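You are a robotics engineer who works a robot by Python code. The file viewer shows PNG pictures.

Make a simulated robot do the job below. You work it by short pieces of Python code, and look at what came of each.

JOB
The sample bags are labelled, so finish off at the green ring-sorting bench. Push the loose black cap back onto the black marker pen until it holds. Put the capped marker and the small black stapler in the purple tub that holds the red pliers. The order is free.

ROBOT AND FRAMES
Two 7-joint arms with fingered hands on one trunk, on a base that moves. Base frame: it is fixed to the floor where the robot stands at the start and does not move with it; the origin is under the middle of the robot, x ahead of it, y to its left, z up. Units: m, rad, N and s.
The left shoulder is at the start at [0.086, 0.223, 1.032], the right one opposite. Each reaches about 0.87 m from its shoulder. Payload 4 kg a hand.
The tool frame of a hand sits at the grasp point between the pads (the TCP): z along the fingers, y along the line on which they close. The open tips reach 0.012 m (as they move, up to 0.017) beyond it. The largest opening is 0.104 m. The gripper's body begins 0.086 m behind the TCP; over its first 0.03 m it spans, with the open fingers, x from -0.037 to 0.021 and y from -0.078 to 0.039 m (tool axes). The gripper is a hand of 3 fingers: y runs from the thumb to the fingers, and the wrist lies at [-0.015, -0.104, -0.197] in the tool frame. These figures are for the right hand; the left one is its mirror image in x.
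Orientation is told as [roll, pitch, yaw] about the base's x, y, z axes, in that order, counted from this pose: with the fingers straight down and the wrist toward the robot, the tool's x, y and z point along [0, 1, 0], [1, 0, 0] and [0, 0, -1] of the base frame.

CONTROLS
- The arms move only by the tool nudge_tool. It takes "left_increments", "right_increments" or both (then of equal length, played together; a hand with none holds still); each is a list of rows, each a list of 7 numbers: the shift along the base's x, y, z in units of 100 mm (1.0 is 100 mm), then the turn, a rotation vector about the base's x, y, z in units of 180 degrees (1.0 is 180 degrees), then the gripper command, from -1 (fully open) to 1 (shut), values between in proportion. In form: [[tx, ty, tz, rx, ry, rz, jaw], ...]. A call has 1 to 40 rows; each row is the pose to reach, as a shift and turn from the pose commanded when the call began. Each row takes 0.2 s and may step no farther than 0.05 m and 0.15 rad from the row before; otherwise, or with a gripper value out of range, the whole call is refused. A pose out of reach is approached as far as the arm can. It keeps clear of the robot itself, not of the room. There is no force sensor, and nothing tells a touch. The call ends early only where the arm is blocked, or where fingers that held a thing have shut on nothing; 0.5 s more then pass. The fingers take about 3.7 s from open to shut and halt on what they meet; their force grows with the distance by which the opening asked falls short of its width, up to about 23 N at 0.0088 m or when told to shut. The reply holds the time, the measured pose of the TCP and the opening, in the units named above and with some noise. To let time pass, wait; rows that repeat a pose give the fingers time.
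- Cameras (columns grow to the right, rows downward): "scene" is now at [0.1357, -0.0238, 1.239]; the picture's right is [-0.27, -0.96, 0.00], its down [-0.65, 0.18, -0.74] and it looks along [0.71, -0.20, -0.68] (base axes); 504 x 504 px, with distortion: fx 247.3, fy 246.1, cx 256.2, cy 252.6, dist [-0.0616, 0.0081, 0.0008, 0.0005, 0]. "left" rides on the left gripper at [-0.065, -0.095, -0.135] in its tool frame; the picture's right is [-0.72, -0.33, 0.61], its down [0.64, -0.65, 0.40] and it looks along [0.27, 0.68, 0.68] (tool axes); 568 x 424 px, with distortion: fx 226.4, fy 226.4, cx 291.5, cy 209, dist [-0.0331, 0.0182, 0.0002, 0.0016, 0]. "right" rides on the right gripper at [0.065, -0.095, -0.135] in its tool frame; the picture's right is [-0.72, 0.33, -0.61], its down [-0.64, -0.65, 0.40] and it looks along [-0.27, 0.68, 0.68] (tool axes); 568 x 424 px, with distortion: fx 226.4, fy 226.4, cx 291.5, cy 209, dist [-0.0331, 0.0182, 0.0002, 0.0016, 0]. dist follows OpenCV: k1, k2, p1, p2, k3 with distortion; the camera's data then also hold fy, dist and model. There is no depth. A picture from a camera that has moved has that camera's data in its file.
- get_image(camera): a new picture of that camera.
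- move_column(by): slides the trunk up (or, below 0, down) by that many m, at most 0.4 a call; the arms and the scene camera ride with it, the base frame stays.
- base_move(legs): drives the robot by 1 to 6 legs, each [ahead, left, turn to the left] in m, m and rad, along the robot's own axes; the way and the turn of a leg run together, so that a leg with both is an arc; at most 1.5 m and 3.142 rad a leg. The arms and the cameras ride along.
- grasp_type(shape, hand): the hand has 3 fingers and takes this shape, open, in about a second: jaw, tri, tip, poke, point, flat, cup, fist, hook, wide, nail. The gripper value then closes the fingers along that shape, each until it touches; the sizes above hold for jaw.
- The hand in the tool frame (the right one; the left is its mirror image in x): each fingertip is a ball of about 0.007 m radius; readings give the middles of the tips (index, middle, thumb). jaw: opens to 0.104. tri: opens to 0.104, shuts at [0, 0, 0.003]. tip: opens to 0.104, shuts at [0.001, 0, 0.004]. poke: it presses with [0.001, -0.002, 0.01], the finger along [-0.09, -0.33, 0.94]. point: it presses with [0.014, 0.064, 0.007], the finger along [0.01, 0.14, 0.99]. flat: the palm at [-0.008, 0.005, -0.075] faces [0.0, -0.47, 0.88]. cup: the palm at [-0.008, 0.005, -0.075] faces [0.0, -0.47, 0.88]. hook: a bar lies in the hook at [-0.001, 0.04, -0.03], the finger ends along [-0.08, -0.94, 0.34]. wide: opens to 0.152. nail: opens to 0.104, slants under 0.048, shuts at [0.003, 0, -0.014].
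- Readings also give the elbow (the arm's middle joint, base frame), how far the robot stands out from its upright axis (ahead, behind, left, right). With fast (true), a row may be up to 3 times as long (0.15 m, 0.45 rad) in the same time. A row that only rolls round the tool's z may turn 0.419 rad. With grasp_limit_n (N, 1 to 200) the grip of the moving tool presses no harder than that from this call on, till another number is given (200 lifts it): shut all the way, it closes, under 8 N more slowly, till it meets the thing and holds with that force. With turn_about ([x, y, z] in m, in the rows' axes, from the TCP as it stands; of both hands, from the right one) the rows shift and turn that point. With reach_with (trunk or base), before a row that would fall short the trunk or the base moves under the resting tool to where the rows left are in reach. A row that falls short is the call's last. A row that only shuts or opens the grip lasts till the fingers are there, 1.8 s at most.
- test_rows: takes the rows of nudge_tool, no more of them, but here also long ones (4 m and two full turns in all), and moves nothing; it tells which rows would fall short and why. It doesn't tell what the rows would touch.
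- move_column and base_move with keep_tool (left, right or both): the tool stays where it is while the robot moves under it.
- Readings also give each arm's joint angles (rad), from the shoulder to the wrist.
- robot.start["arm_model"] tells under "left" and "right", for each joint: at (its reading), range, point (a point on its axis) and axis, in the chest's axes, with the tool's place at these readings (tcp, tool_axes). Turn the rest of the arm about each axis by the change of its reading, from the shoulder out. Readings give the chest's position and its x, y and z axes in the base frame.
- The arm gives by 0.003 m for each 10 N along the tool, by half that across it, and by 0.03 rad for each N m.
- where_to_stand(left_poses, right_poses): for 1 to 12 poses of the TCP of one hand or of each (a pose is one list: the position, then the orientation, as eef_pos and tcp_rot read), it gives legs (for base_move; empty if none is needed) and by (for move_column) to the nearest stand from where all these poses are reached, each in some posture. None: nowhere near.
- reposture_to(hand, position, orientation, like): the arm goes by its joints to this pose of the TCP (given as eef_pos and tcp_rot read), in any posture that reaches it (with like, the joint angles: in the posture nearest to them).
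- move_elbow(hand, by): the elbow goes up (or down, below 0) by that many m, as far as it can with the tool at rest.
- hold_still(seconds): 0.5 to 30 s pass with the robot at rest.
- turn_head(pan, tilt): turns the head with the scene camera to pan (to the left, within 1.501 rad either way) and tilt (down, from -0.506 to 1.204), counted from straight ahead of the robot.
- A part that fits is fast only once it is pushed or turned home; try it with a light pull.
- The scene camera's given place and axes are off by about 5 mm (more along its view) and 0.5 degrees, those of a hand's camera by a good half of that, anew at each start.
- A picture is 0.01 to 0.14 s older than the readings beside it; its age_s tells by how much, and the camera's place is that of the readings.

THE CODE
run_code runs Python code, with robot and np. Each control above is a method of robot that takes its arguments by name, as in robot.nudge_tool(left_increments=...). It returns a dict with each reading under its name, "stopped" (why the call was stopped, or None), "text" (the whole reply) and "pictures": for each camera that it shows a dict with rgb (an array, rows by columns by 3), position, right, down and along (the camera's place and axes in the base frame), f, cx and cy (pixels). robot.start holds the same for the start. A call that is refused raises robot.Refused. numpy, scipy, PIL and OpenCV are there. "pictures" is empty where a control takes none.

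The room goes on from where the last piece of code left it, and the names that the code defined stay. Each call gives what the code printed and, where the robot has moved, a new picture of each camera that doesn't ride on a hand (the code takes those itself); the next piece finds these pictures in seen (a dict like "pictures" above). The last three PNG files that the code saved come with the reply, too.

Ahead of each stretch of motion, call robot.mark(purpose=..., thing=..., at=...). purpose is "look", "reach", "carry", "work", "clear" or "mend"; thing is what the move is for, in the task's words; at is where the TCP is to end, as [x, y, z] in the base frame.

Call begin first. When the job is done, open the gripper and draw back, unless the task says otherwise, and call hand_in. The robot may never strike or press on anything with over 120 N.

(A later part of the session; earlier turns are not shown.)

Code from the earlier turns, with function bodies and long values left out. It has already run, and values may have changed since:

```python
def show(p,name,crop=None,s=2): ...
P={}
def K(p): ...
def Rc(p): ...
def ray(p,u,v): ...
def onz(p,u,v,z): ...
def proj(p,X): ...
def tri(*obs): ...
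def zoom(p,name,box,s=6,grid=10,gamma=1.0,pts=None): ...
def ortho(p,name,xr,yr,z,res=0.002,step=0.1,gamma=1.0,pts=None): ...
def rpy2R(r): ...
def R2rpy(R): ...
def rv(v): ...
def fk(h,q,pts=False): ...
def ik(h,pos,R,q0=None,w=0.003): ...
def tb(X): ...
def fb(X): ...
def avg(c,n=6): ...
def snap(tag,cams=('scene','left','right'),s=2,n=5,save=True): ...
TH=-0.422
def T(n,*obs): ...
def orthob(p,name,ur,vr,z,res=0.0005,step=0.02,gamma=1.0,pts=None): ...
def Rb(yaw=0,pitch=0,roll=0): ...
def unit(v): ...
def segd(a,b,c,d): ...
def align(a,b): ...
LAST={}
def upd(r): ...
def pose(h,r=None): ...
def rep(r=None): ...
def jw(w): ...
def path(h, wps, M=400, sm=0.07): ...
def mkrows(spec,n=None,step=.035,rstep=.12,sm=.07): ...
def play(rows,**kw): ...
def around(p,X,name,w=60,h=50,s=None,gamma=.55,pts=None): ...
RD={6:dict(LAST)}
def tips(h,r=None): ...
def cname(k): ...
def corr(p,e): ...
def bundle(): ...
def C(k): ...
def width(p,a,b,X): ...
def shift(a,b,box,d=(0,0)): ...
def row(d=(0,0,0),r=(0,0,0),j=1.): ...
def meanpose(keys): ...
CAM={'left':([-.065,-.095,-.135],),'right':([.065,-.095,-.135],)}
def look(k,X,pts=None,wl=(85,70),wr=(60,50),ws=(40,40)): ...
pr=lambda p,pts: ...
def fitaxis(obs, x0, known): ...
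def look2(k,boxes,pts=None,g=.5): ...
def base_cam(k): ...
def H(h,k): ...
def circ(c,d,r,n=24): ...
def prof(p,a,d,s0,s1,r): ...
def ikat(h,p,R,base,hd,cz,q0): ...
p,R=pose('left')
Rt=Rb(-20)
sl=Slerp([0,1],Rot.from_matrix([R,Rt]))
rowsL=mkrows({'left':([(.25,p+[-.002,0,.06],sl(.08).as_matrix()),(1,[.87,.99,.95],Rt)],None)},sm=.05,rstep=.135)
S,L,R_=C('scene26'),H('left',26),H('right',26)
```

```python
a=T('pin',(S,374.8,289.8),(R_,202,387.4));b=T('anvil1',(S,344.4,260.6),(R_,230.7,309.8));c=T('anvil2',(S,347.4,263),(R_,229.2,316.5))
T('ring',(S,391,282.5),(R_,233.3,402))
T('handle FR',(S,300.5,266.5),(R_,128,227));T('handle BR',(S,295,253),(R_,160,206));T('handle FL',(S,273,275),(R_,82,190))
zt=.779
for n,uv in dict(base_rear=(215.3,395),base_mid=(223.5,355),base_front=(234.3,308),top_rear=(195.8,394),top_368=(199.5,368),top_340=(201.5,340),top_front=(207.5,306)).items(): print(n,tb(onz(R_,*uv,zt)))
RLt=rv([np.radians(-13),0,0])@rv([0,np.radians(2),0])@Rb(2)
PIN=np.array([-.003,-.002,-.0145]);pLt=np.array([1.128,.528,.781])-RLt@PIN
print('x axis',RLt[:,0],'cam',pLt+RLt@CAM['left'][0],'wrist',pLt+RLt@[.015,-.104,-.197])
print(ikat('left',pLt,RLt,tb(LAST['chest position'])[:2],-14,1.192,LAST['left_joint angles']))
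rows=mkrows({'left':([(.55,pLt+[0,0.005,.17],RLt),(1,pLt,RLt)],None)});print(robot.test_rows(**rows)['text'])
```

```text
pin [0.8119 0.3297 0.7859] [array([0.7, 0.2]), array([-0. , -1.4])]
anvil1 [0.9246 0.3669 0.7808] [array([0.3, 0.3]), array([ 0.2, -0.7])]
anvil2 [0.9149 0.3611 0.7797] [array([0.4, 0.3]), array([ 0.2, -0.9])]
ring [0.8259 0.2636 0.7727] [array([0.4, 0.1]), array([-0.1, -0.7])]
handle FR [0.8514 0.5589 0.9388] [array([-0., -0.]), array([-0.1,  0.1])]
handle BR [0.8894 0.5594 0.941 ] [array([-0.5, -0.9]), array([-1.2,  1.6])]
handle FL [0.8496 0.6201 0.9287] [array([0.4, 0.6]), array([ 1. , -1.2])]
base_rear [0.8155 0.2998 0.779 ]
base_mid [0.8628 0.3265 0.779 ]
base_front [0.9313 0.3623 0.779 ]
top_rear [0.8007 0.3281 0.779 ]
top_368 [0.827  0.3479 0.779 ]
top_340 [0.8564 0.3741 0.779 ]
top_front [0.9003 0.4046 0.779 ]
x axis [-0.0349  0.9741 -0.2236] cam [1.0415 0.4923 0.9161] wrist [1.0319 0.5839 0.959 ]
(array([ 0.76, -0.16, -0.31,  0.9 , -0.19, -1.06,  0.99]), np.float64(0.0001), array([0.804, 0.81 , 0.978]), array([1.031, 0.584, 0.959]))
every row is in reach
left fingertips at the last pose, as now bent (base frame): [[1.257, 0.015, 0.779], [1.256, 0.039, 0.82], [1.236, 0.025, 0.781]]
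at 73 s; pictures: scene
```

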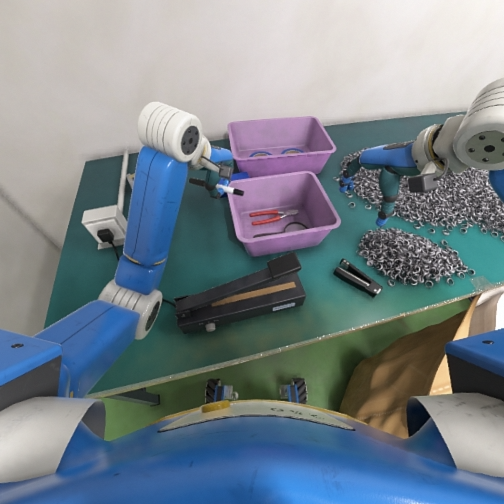

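```python
robot.mark(purpose='carry',thing='capped marker pen into the purple tub with the red pliers',at=list(fb(pLt)))
RS=Rb(-56);pS=np.array([.8465,.3395,.768])-RS@[-.002,0,0]
rows=mkrows({'left':([(.65,pLt+[-.003,0.012,.185],rv([np.radians(-11),0,0])@Rb(-4)),(1,pLt+[0,0,.075],RLt)],None),'right':([(.6,pS+[0,.005,.2],Rb(-38)),(1,pS+[0,0,.065],RS)],jw(.062))})
print(robot.test_rows(**rows)['text'][:60])
play(rows)
snap(27);RD[27]=dict(LAST)
```

```text
every row is in reach
left fingertips at the last pose, as n
t 77.5 stopped None chest [0.4831 0.7529 1.1925]
left [1.1297 0.5285 0.8424] [-12.9   2.3   1.3] w 0.0063 [[-0.0035, 0.0088, -0.0134], [0.0089, -0.0015, -0.0583], [-0.0024, -0.0147, -0.0154]] 
   q [0.92, 0.113, -0.726, 1.133, 0.23, -1.269, 1.239] elbow [0.8652 0.8648 1.0136]
right [0.8466 0.3442 0.8321] [ -0.3   0.2 -56. ] w 0.0631 [[0.0068, 0.0384, 0.0043], [-0.0111, 0.0383, 0.0047], [0.0007, -0.0383, 0.0029]] 
   q [0.138, 0.929, -0.468, 2.229, 0.243, -1.709, 1.463] elbow [0.4962 0.265  0.9959]
at 78 s; pictures: scene, scene.png, left.png, right.png
```

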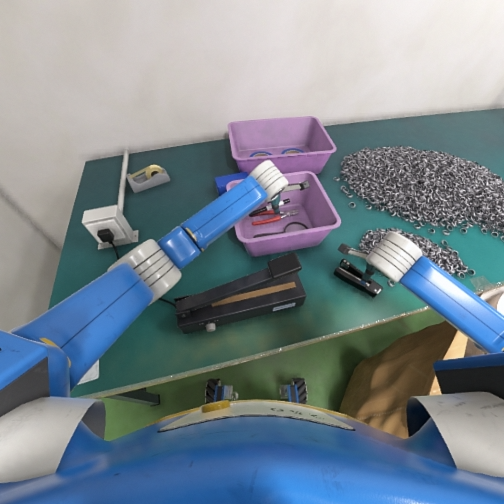

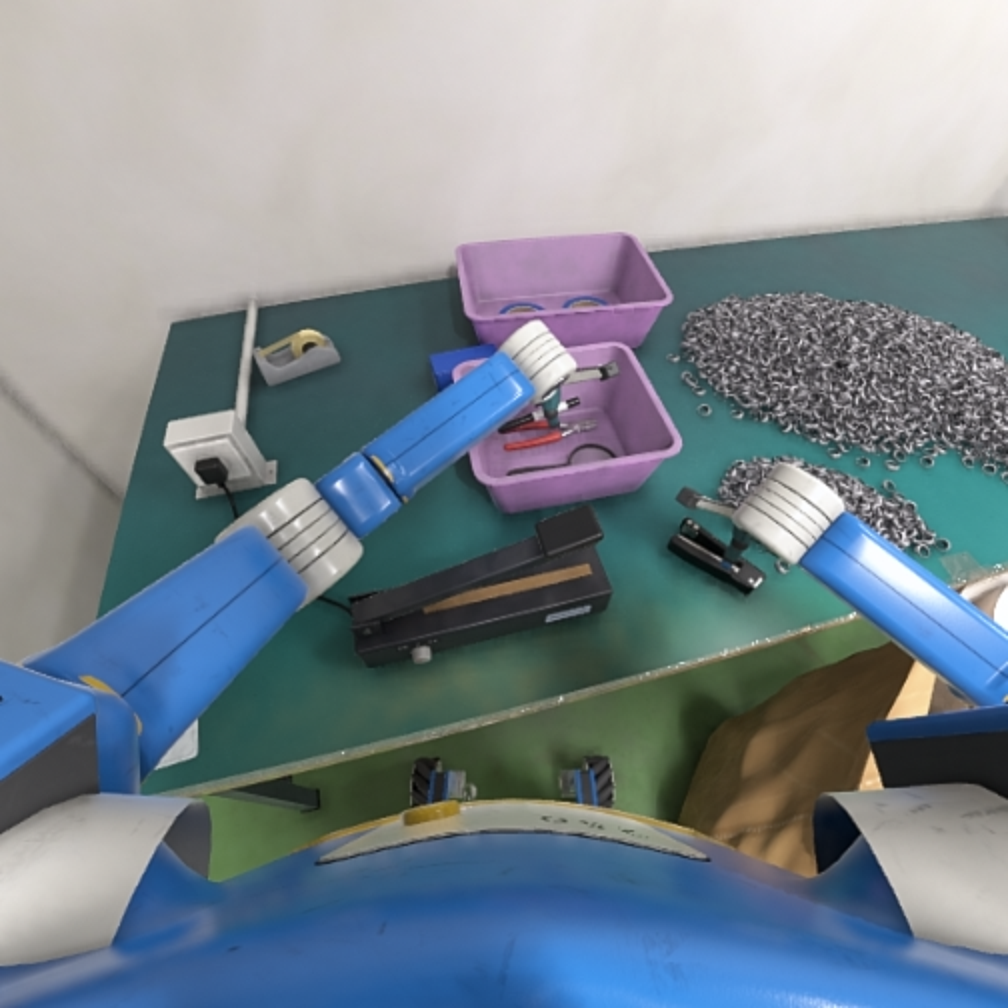

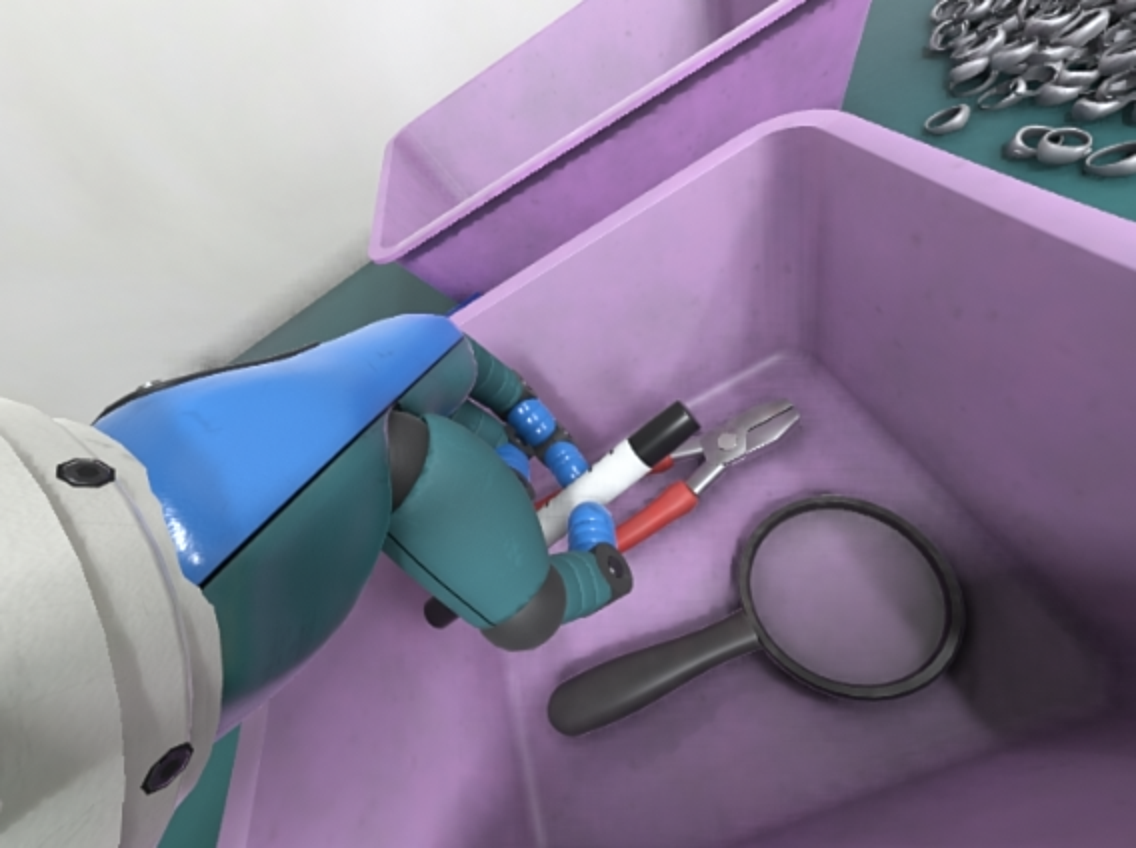

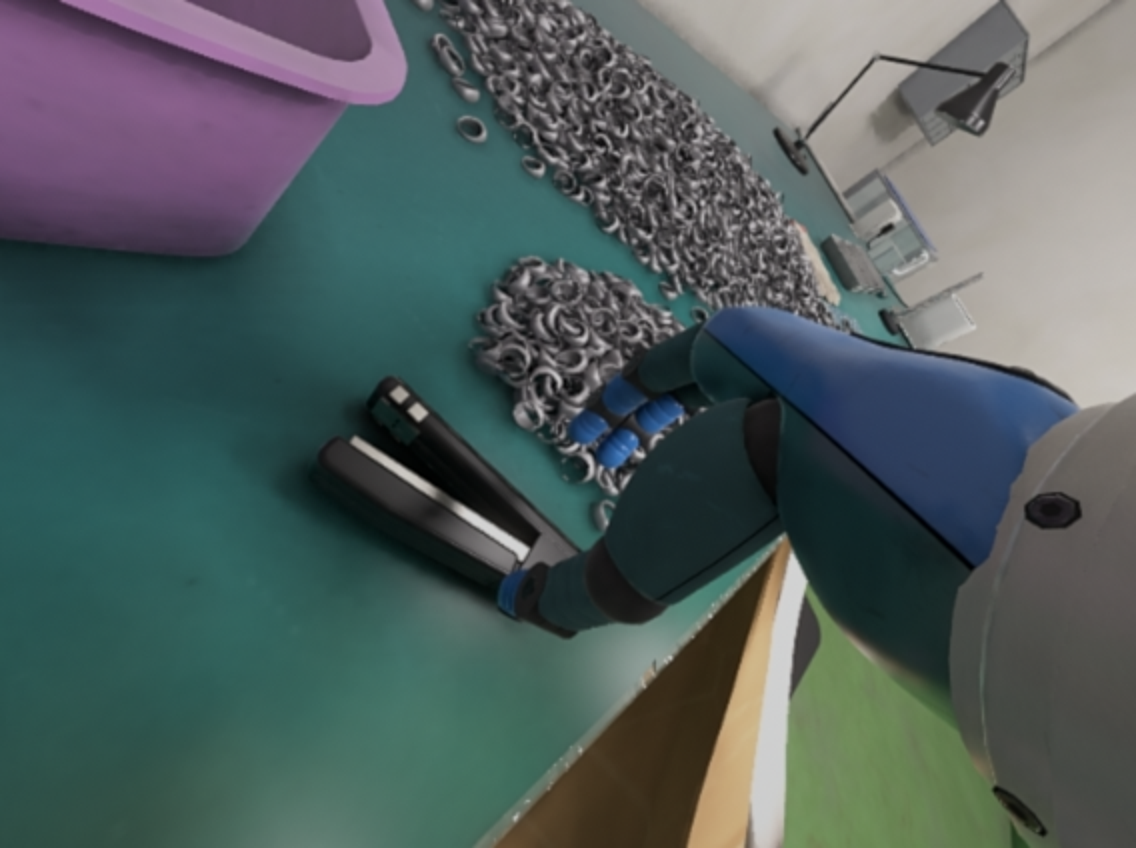

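```python
L7,R7,S7=H('left',27),H('right',27),C('scene27')
T('plier tip',(L,382,149.3),(R_,273,219),(L7,398,203))
T('red end',(L,375,179.5),(R_,252,202.3),(L7,343.5,244.5))
T('ring centre',(L,422.5,167.5),(L7,425.5,298))
T('anvil1',(R_,230.7,309.8),(R7,199.7,197.2),(S,344.4,260.6));T('anvil2',(R_,229.2,316.5),(R7,208.7,206),(S,347.4,263))
T('rail end',(R_,208,370.3),(R7,262,277),(S,368.3,284.7));T('rail front',(R_,215,307.3),(R7,176,219.3))
orthob(L7,'a.png',(1.0,1.25),(.37,.66),.764,res=.0003)
p,R=pose('right');print(tips('right'),tips('left'))
orthob(R7,'b.png',(.77,.96),(.24,.44),.776,res=.00025,gamma=.55,pts=tips('right'))
T('rear',(L7,345.5,207.8),(S7,289.7,200.3));p,R=pose('left');print(p+R@[-.053,-.005,-.016],p+R@[.08,.004,-.014])
zoom(S7,'c.png',(235,175,315,240),s=12,gamma=.6)
```

```text
plier tip [1.1672 0.4228 0.7646] [array([-0.8, -0.8]), array([-0.5,  0.4]), array([-0.7,  0.9])]
red end [1.1569 0.4938 0.7613] [array([-0.6,  0.1]), array([-0.1, -0.5]), array([2.1, 0.6])]
ring centre [1.078  0.4586 0.7578] [array([ 0.5, -0.1]), array([-0.9, -0.5])]
anvil1 [0.9235 0.3673 0.7824] [array([-0. , -0.4]), array([-0.8, -0.7]), array([0.5, 0.3])]
anvil2 [0.9136 0.3619 0.7818] [array([-0. , -0.6]), array([-0.7, -0.6]), array([0.6, 0.3])]
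rail end [0.8333 0.3355 0.7792] [array([-0.3, -1.3]), array([ 0.2, -0.5]), array([0.6, 0.3])]
rail front [0.9065 0.3933 0.7829] [array([ 0., -0.]), array([0., 0.])]
[array([0.8737, 0.3161, 0.8276]), array([0.8588, 0.3062, 0.8273]), array([0.8257, 0.3763, 0.8293])] [array([1.139 , 0.5282, 0.8559]), array([1.1299, 0.5501, 0.8973]), array([1.1156, 0.5292, 0.8585])]
rear [1.1285 0.4806 0.8656] [array([-0.1, -0.1]), array([0., 0.])]
[1.1269 0.4803 0.87  ] [1.1316 0.6096 0.838 ]
at 78 s; pictures: a.png, b.png, c.png
```

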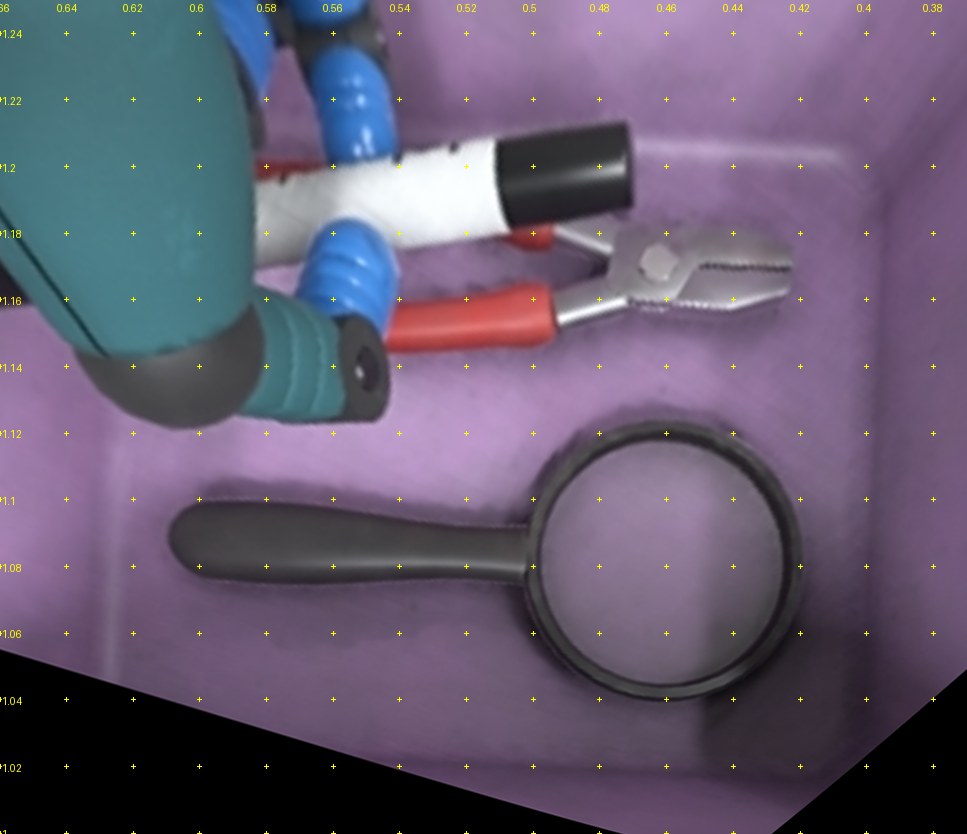

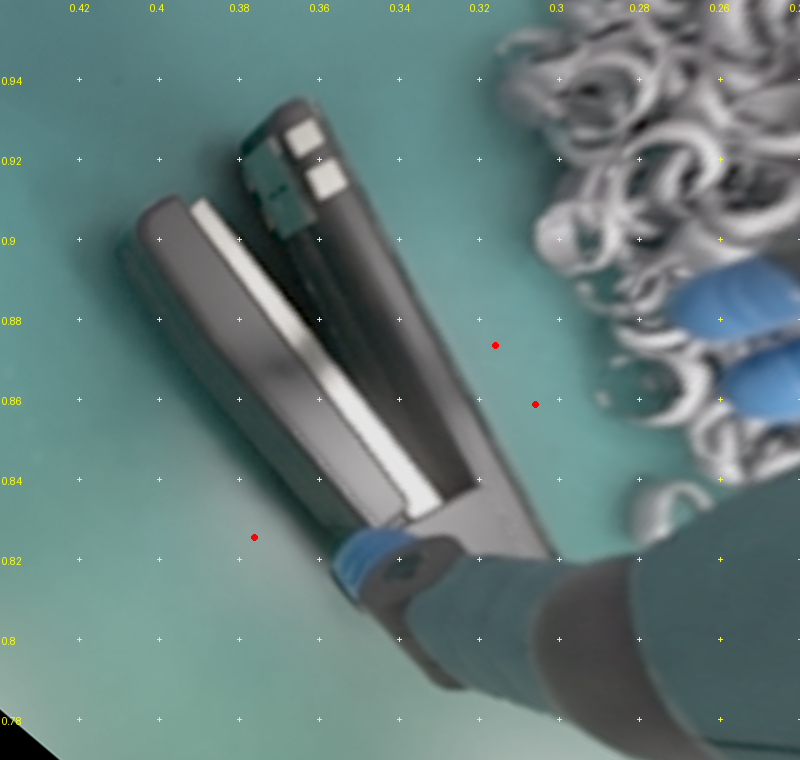

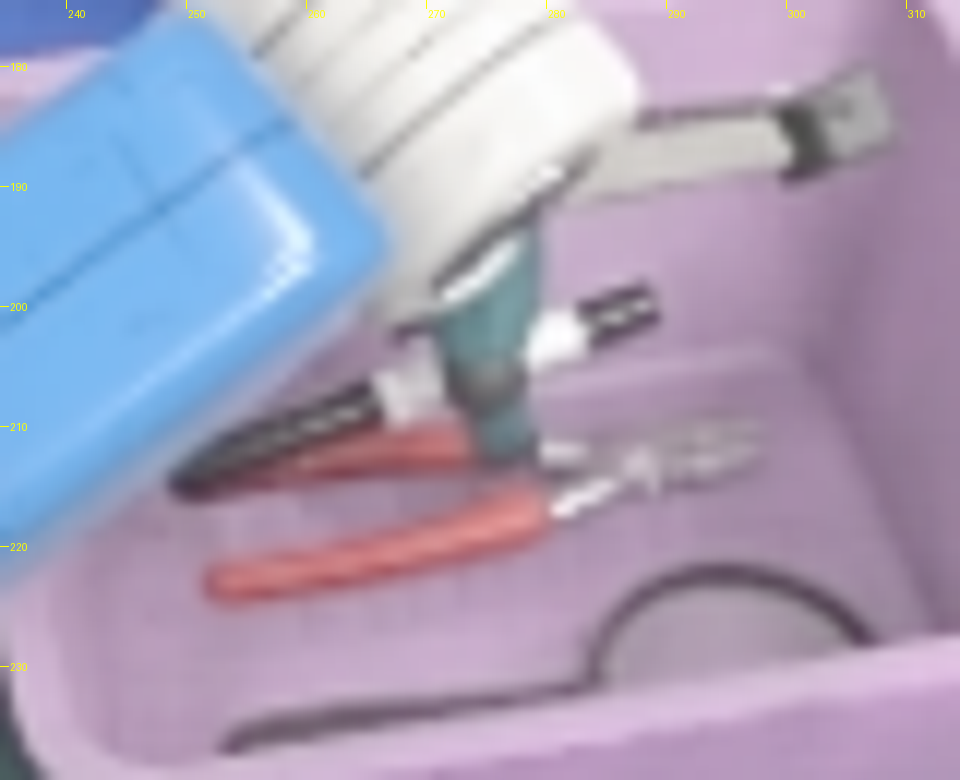

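```python
pL,RL=pose('left');pR,RRn=pose('right')
tS=np.array([.8466,.3442,.769])+RS@[0,.0025,0]
play(mkrows({'left':([(1,pL+[.001,-.002,-.076],RL)],None),'right':([(1,tS,RS)],None)},n=9))
print(tips('left'),tips('right'))
look2(28,[('left',[1.13,.53,.775],130,100),('right',[.85,.345,.77],110,85),('scene',[1.0,.6,.83],110,80)],None,g=.6)
```

```text
t 79.8 stopped None chest [0.483  0.7527 1.193 ]
left [1.1318 0.5255 0.7647] [-12.9   2.3   1.3] w 0.0063 [[-0.0035, 0.0088, -0.0134], [0.0089, -0.0015, -0.0583], [-0.0024, -0.0147, -0.0154]] 
   q [0.887, 0.037, -0.764, 0.897, 0.168, -1.052, 1.267] elbow [0.8465 0.8436 1.0027]
right [0.8511 0.3401 0.7703] [  0.1   0.  -56.1] w 0.0631 [[0.0068, 0.0384, 0.0043], [-0.0111, 0.0383, 0.0047], [0.0007, -0.0383, 0.0029]] 
   q [0.099, 0.885, -0.559, 2.087, 0.134, -1.548, 1.503] elbow [0.489  0.2791 0.9822]
[array([1.1411, 0.5252, 0.7782]), array([1.132 , 0.5471, 0.8196]), array([1.1177, 0.5262, 0.7808])] [array([0.8781, 0.312 , 0.766 ]), array([0.8632, 0.3021, 0.7656]), array([0.8303, 0.3723, 0.7674])]
at 80 s; pictures: scene, a.png, b.png, c.png
```

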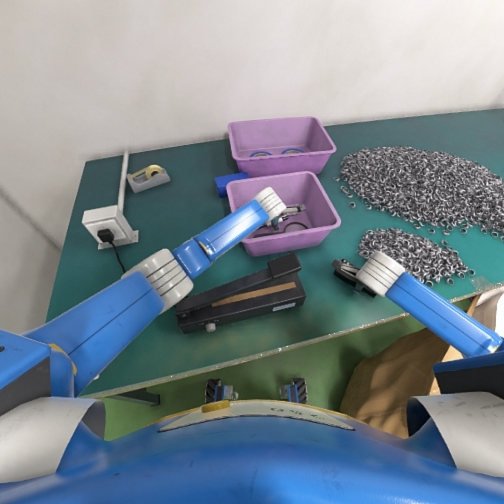

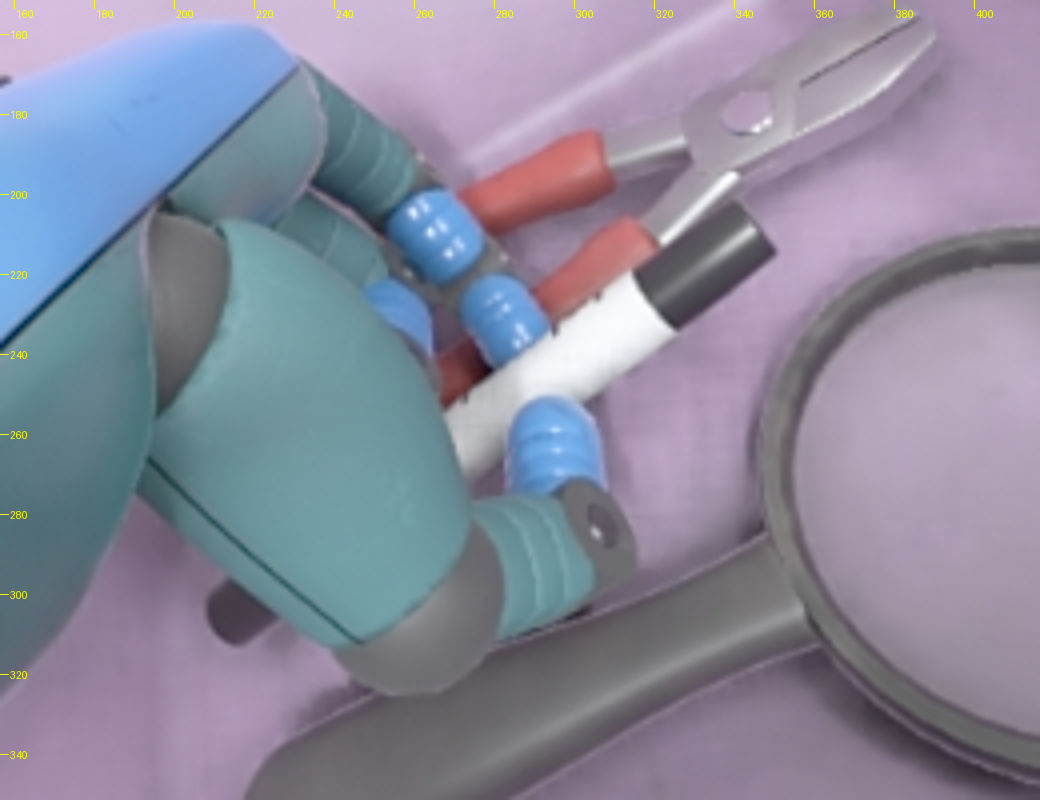

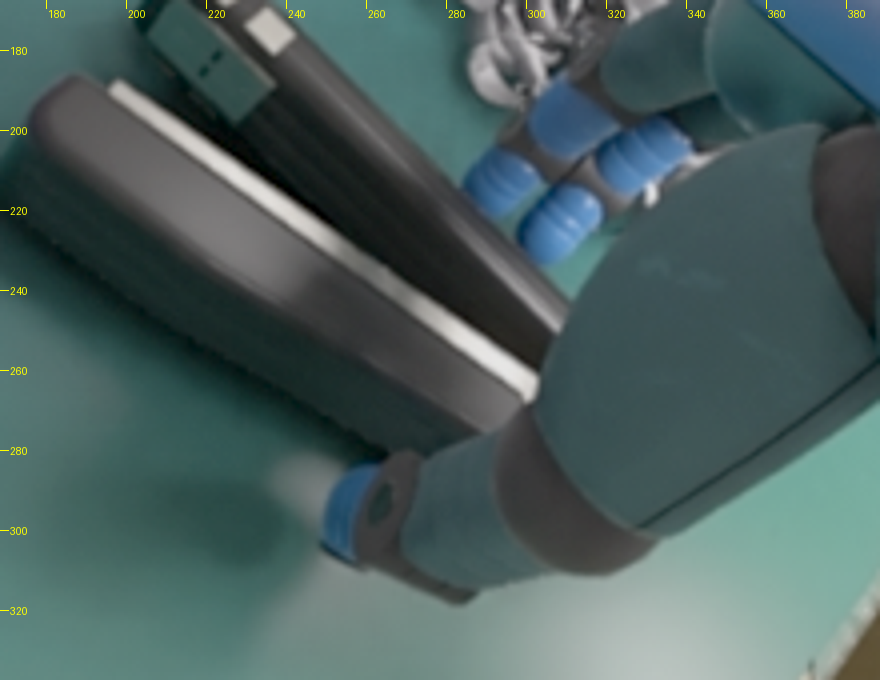

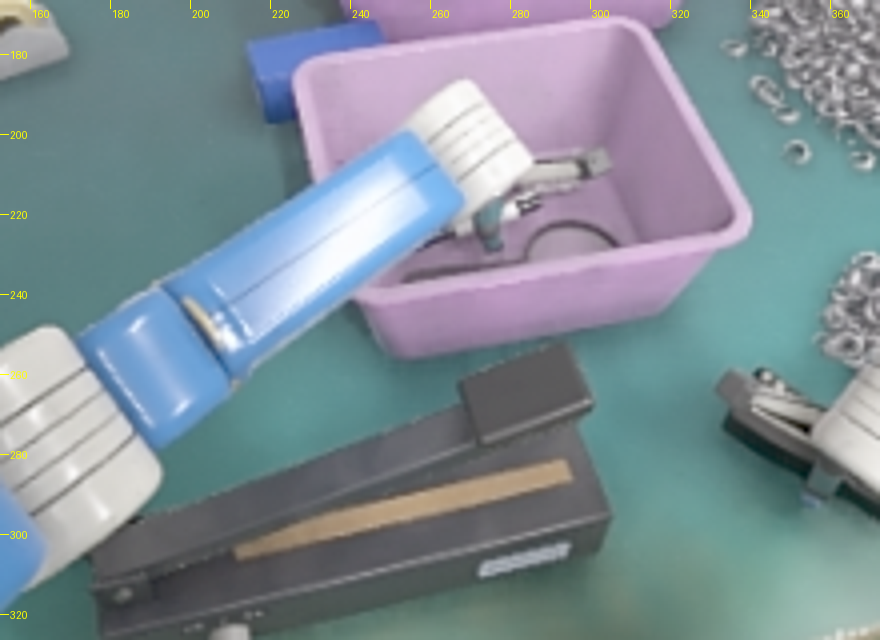

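```python
robot.mark(purpose='reach',thing='small black stapler',at=list(fb(tS)))
play({'left_increments':[row(j=jw(.024))]*3,'right_increments':[row()]*3},grasp_limit_n=12)
look2(29,[('left',[1.13,.53,.775],130,100),('right',[.85,.345,.77],110,85),('scene',[1.0,.5,.83],110,80)],None,g=.6)
```

```text
t 81.8 stopped None chest [0.4831 0.7527 1.193 ]
left [1.1318 0.5257 0.7647] [-12.9   2.3   1.3] w 0.0247 [[-0.001, 0.0204, -0.0144], [0.0094, -0.004, -0.0469], [-0.0018, -0.0204, -0.0147]] 
   q [0.887, 0.038, -0.764, 0.899, 0.168, -1.052, 1.267] elbow [0.8465 0.8436 1.0027]
right [0.851  0.3403 0.7701] [  0.1   0.  -56.1] w 0.0329 [[0.006, 0.0231, 0.0038], [-0.0113, 0.0217, 0.0037], [0.0, -0.0242, 0.0034]] 
   q [0.099, 0.883, -0.559, 2.087, 0.133, -1.548, 1.503] elbow [0.4886 0.2787 0.982 ]
at 82 s; pictures: scene, a.png, b.png, c.png
```

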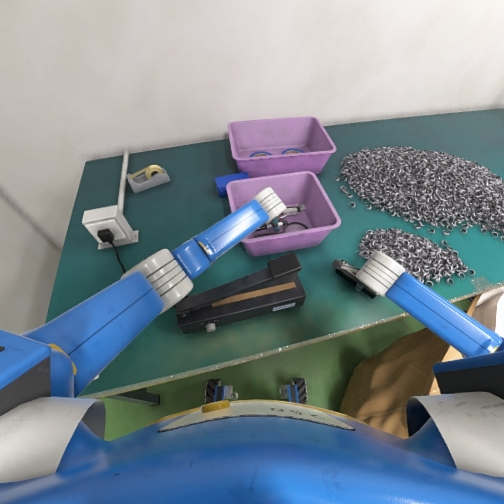

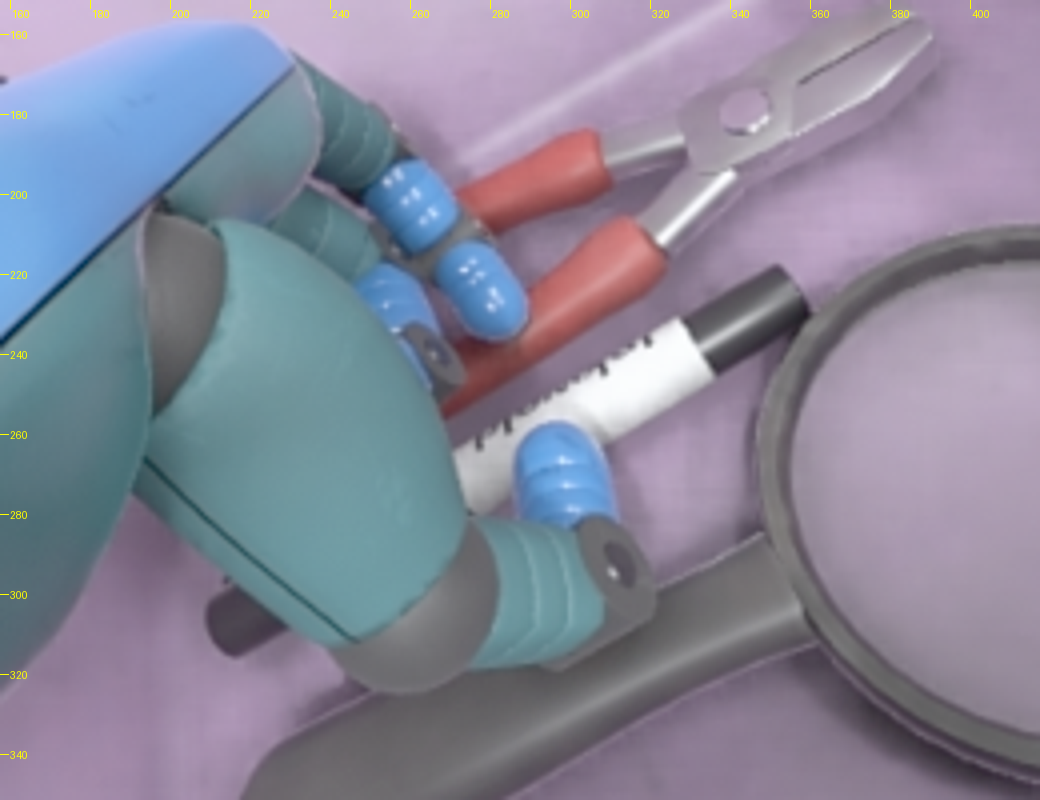

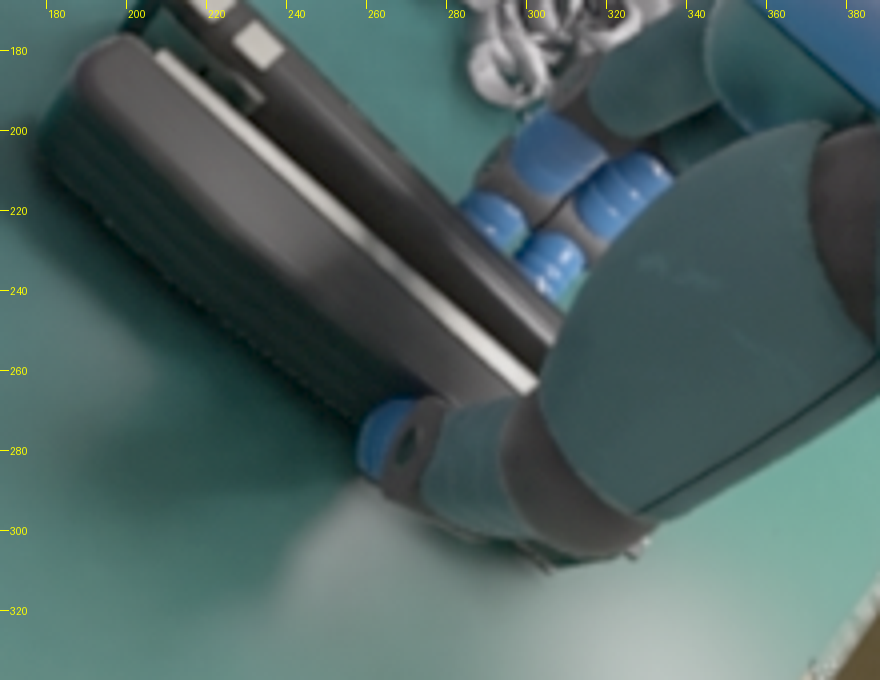

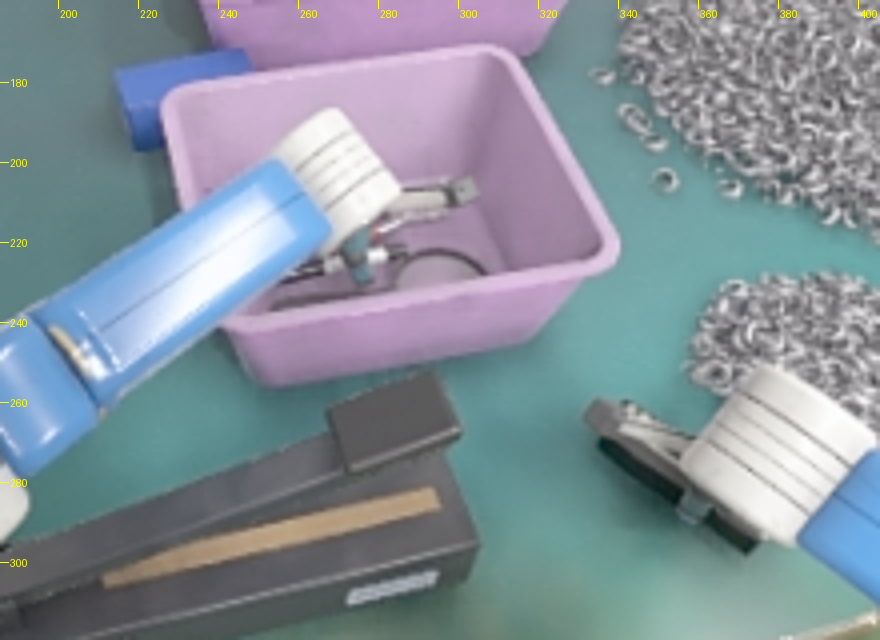

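```python
robot.mark(purpose='carry',thing='small black stapler into the purple tub with the red pliers',at=list(fb([1.16,.51,.79])))
pL,RL=pose('left');pR,RRn=pose('right')
play(mkrows({'left':([(1,pL+[-.003,.003,.11],RL)],None),'right':([(1,pR+[0,0,.035],RRn)],None)},n=7),grasp_limit_n=8)
look2(30,[('left',[1.12,.52,.775],200,150),('right',[.86,.35,.80],110,90),('scene',[.9,.4,.83],70,60)],None,g=.6)
```

```text
t 83.8 stopped None chest [0.4835 0.7532 1.1914]
left [1.1279 0.5284 0.8762] [-12.9   2.3   1.3] w 0.0247 [[-0.001, 0.0204, -0.0144], [0.0094, -0.004, -0.0469], [-0.0018, -0.0204, -0.0147]] 
   q [0.946, 0.133, -0.705, 1.206, 0.253, -1.354, 1.232] elbow [0.8743 0.8656 1.0235]
right [0.8505 0.3405 0.8048] [  0.1   0.  -56.1] w 0.0325 [[0.006, 0.0231, 0.0038], [-0.011, 0.0211, 0.0038], [0.0004, -0.0261, 0.0032]] 
   q [0.119, 0.911, -0.504, 2.169, 0.195, -1.635, 1.477] elbow [0.4951 0.2709 0.991 ]
at 84 s; pictures: scene, a.png, b.png, c.png
```

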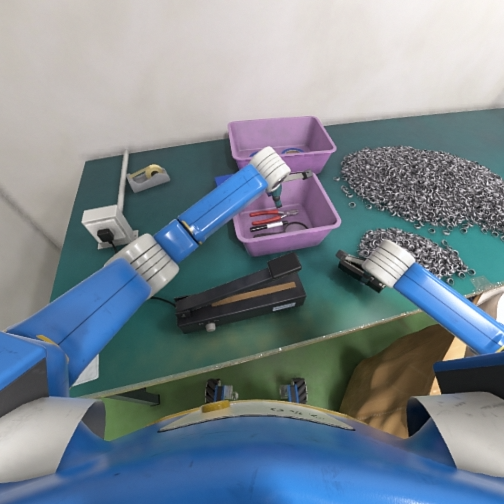

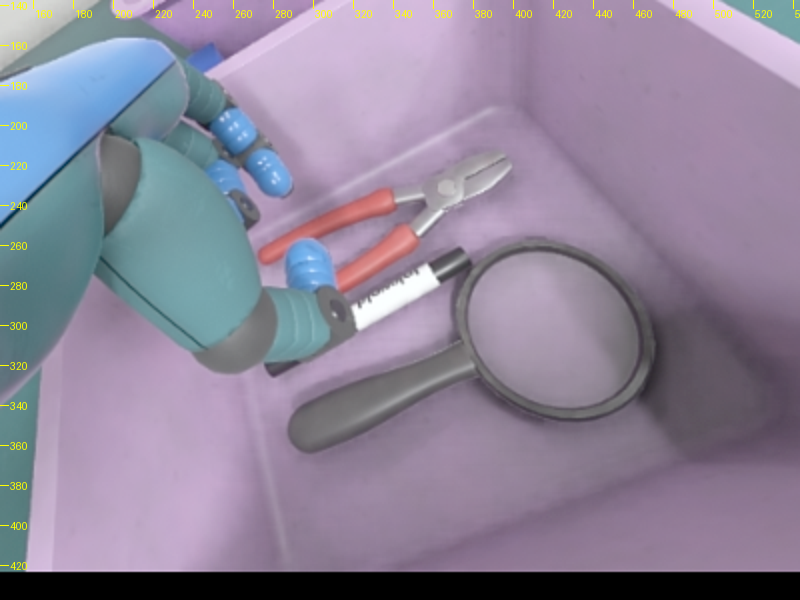

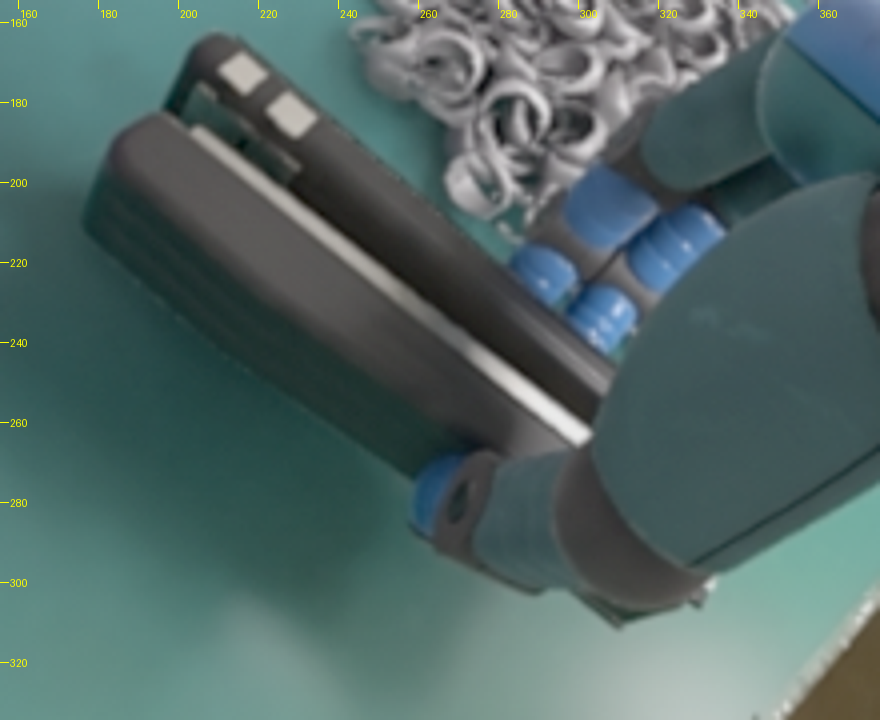

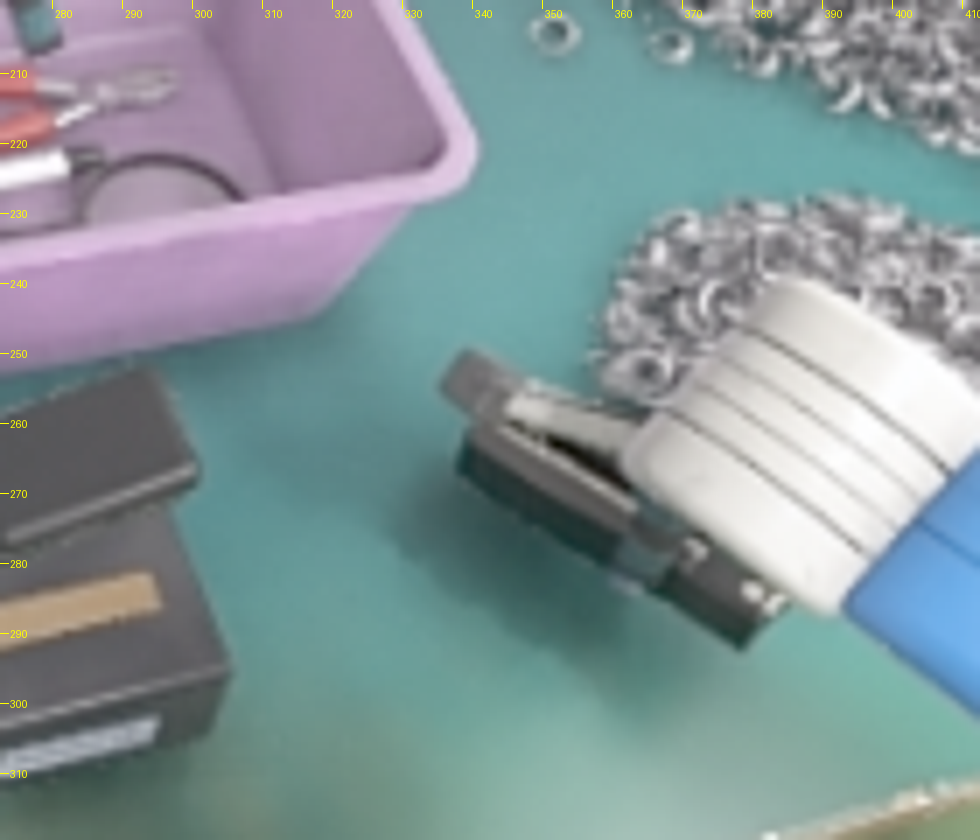

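```python
p,R=pose('right',RD[14]);o,d=ray(H('left',14),279.8,205.3);o=R.T@(tb(o)-p);d=R.T@tb(d);print('knuckle',o+d*(.014-o[0])/d[0])
pL,RL=pose('left');pR,RRn=pose('right')
RP=rv([np.radians(2),0,0])@rv([0,np.radians(-3),0])@Rb(-2);tP=np.array([1.157,.497,.79])
robot.mark(purpose='carry',thing='small black stapler into the purple tub with the red pliers',at=list(fb(tP)))
rows=mkrows({'left':([(.25,pL+[-.01,.02,.085],RL),(.7,[1.03,.76,1.0],Rb(-34)),(1,[1.02,.78,1.0],Rb(-38))],jw(.05)),
 'right':([(.35,pR+[.005,.005,.135],Rb(-44)),(.85,tP+[-.005,-.003,.15],RP),(1,tP+[0,0,.06],RP)],None)},n=20,sm=.05)
print(robot.test_rows(**rows)['text'][:60])
play(rows)
snap(31);RD[31]=dict(LAST)
```

```text
knuckle [ 0.014   0.0369 -0.0361]
every row is in reach
left fingertips at the last pose, as n
t 88.7 stopped None chest [0.4849 0.7566 1.1931]
left [1.0201 0.7798 0.9967] [ -0.2  -0.1 -37.9] w 0.0502 [[0.0002, 0.0317, -0.0115], [0.0094, -0.004, -0.0469], [0.0004, -0.0333, -0.0132]] 
   q [0.627, 0.908, -0.412, 2.208, 0.922, -1.522, 0.576] elbow [0.8428 1.1278 1.0562]
right [1.157  0.496  0.8506] [ 2.2 -3.  -1.9] w 0.0305 [[0.0051, 0.0227, 0.0042], [-0.011, 0.0211, 0.0038], [-0.0012, -0.0258, 0.0023]] 
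   q [0.86, 0.478, -0.71, 1.265, 0.592, -1.038, 0.539] elbow [0.736  0.3676 1.0325]
at 89 s; pictures: scene, scene.png, left.png, right.png
```

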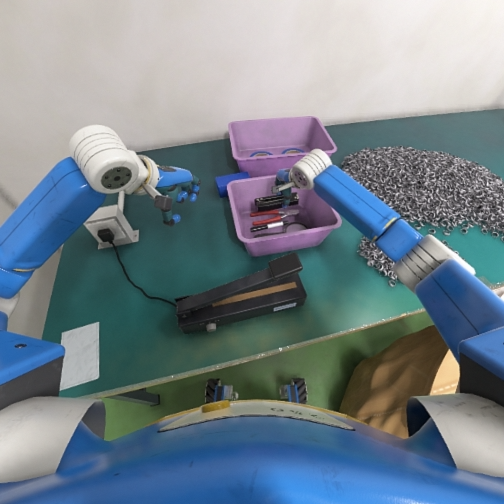

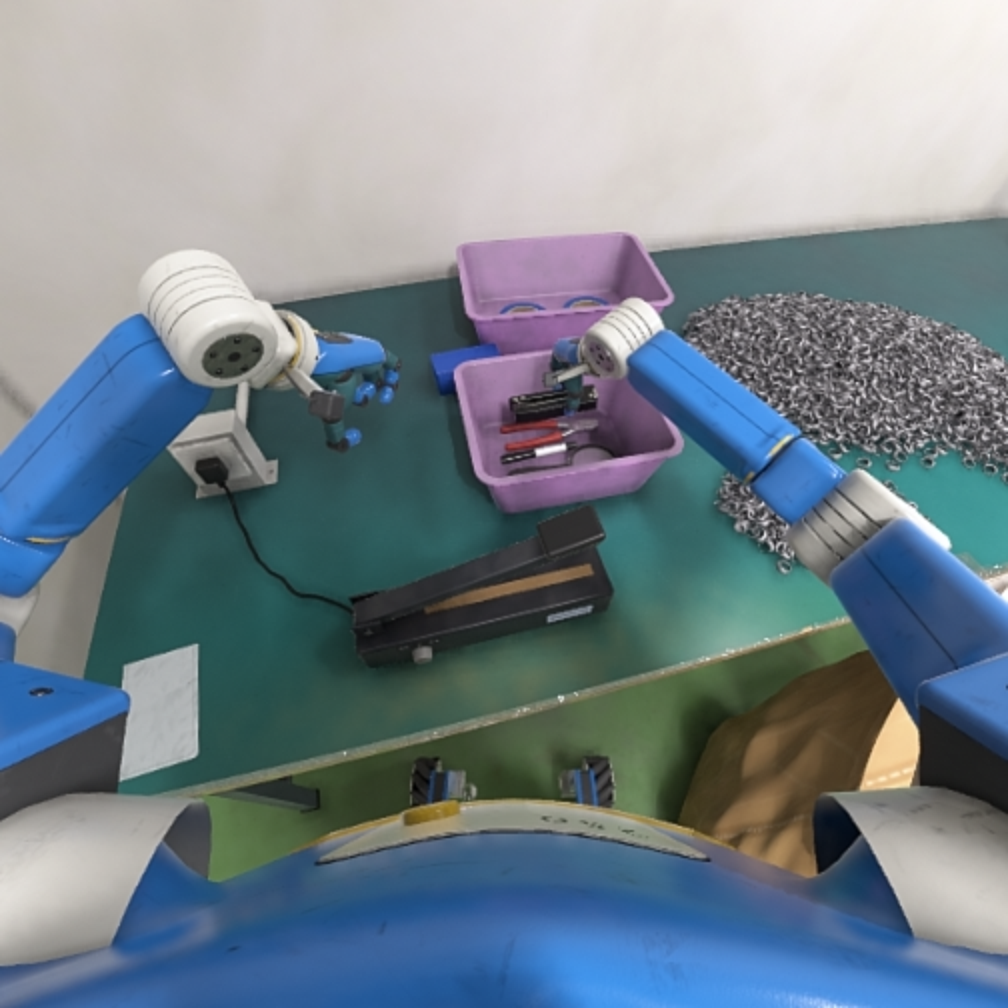

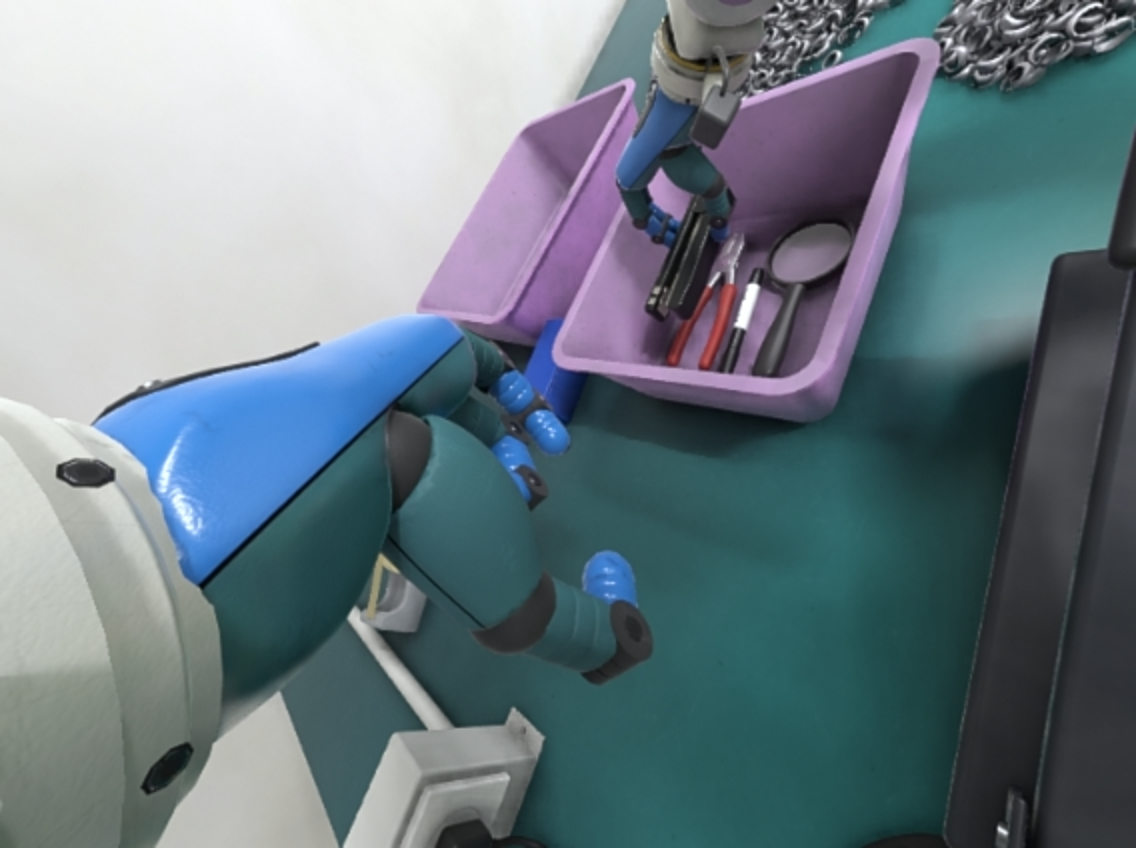

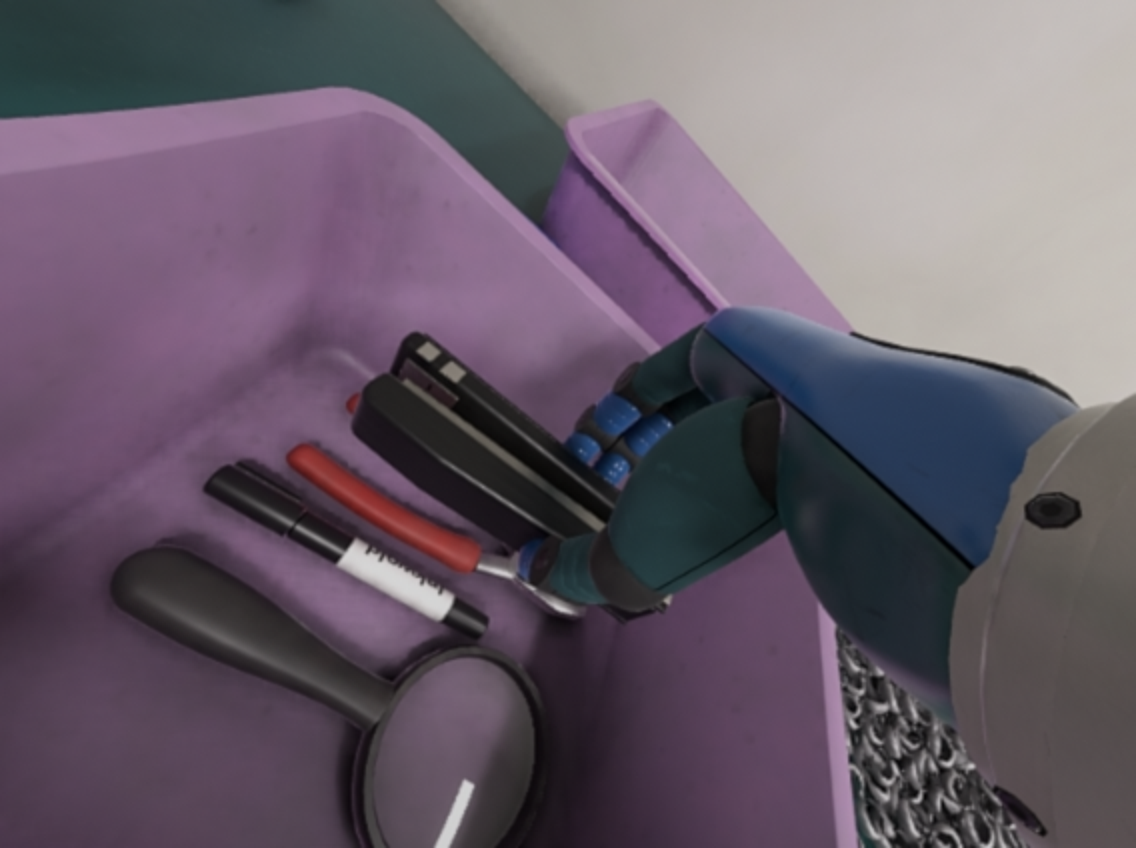

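```python
R1,L1=H('right',31),H('left',31)
zoom(P['right31'],'a.png',(95,222,195,302),s=10,gamma=.5)
orthob(R1,'b.png',(1.09,1.17),(.46,.62),.7615,res=.00015,step=.01,gamma=.5)
zoom(P['left31'],'c.png',(305,85,400,195),s=9,gamma=.5)
```

```text
at 89 s; pictures: a.png, b.png, c.png
```

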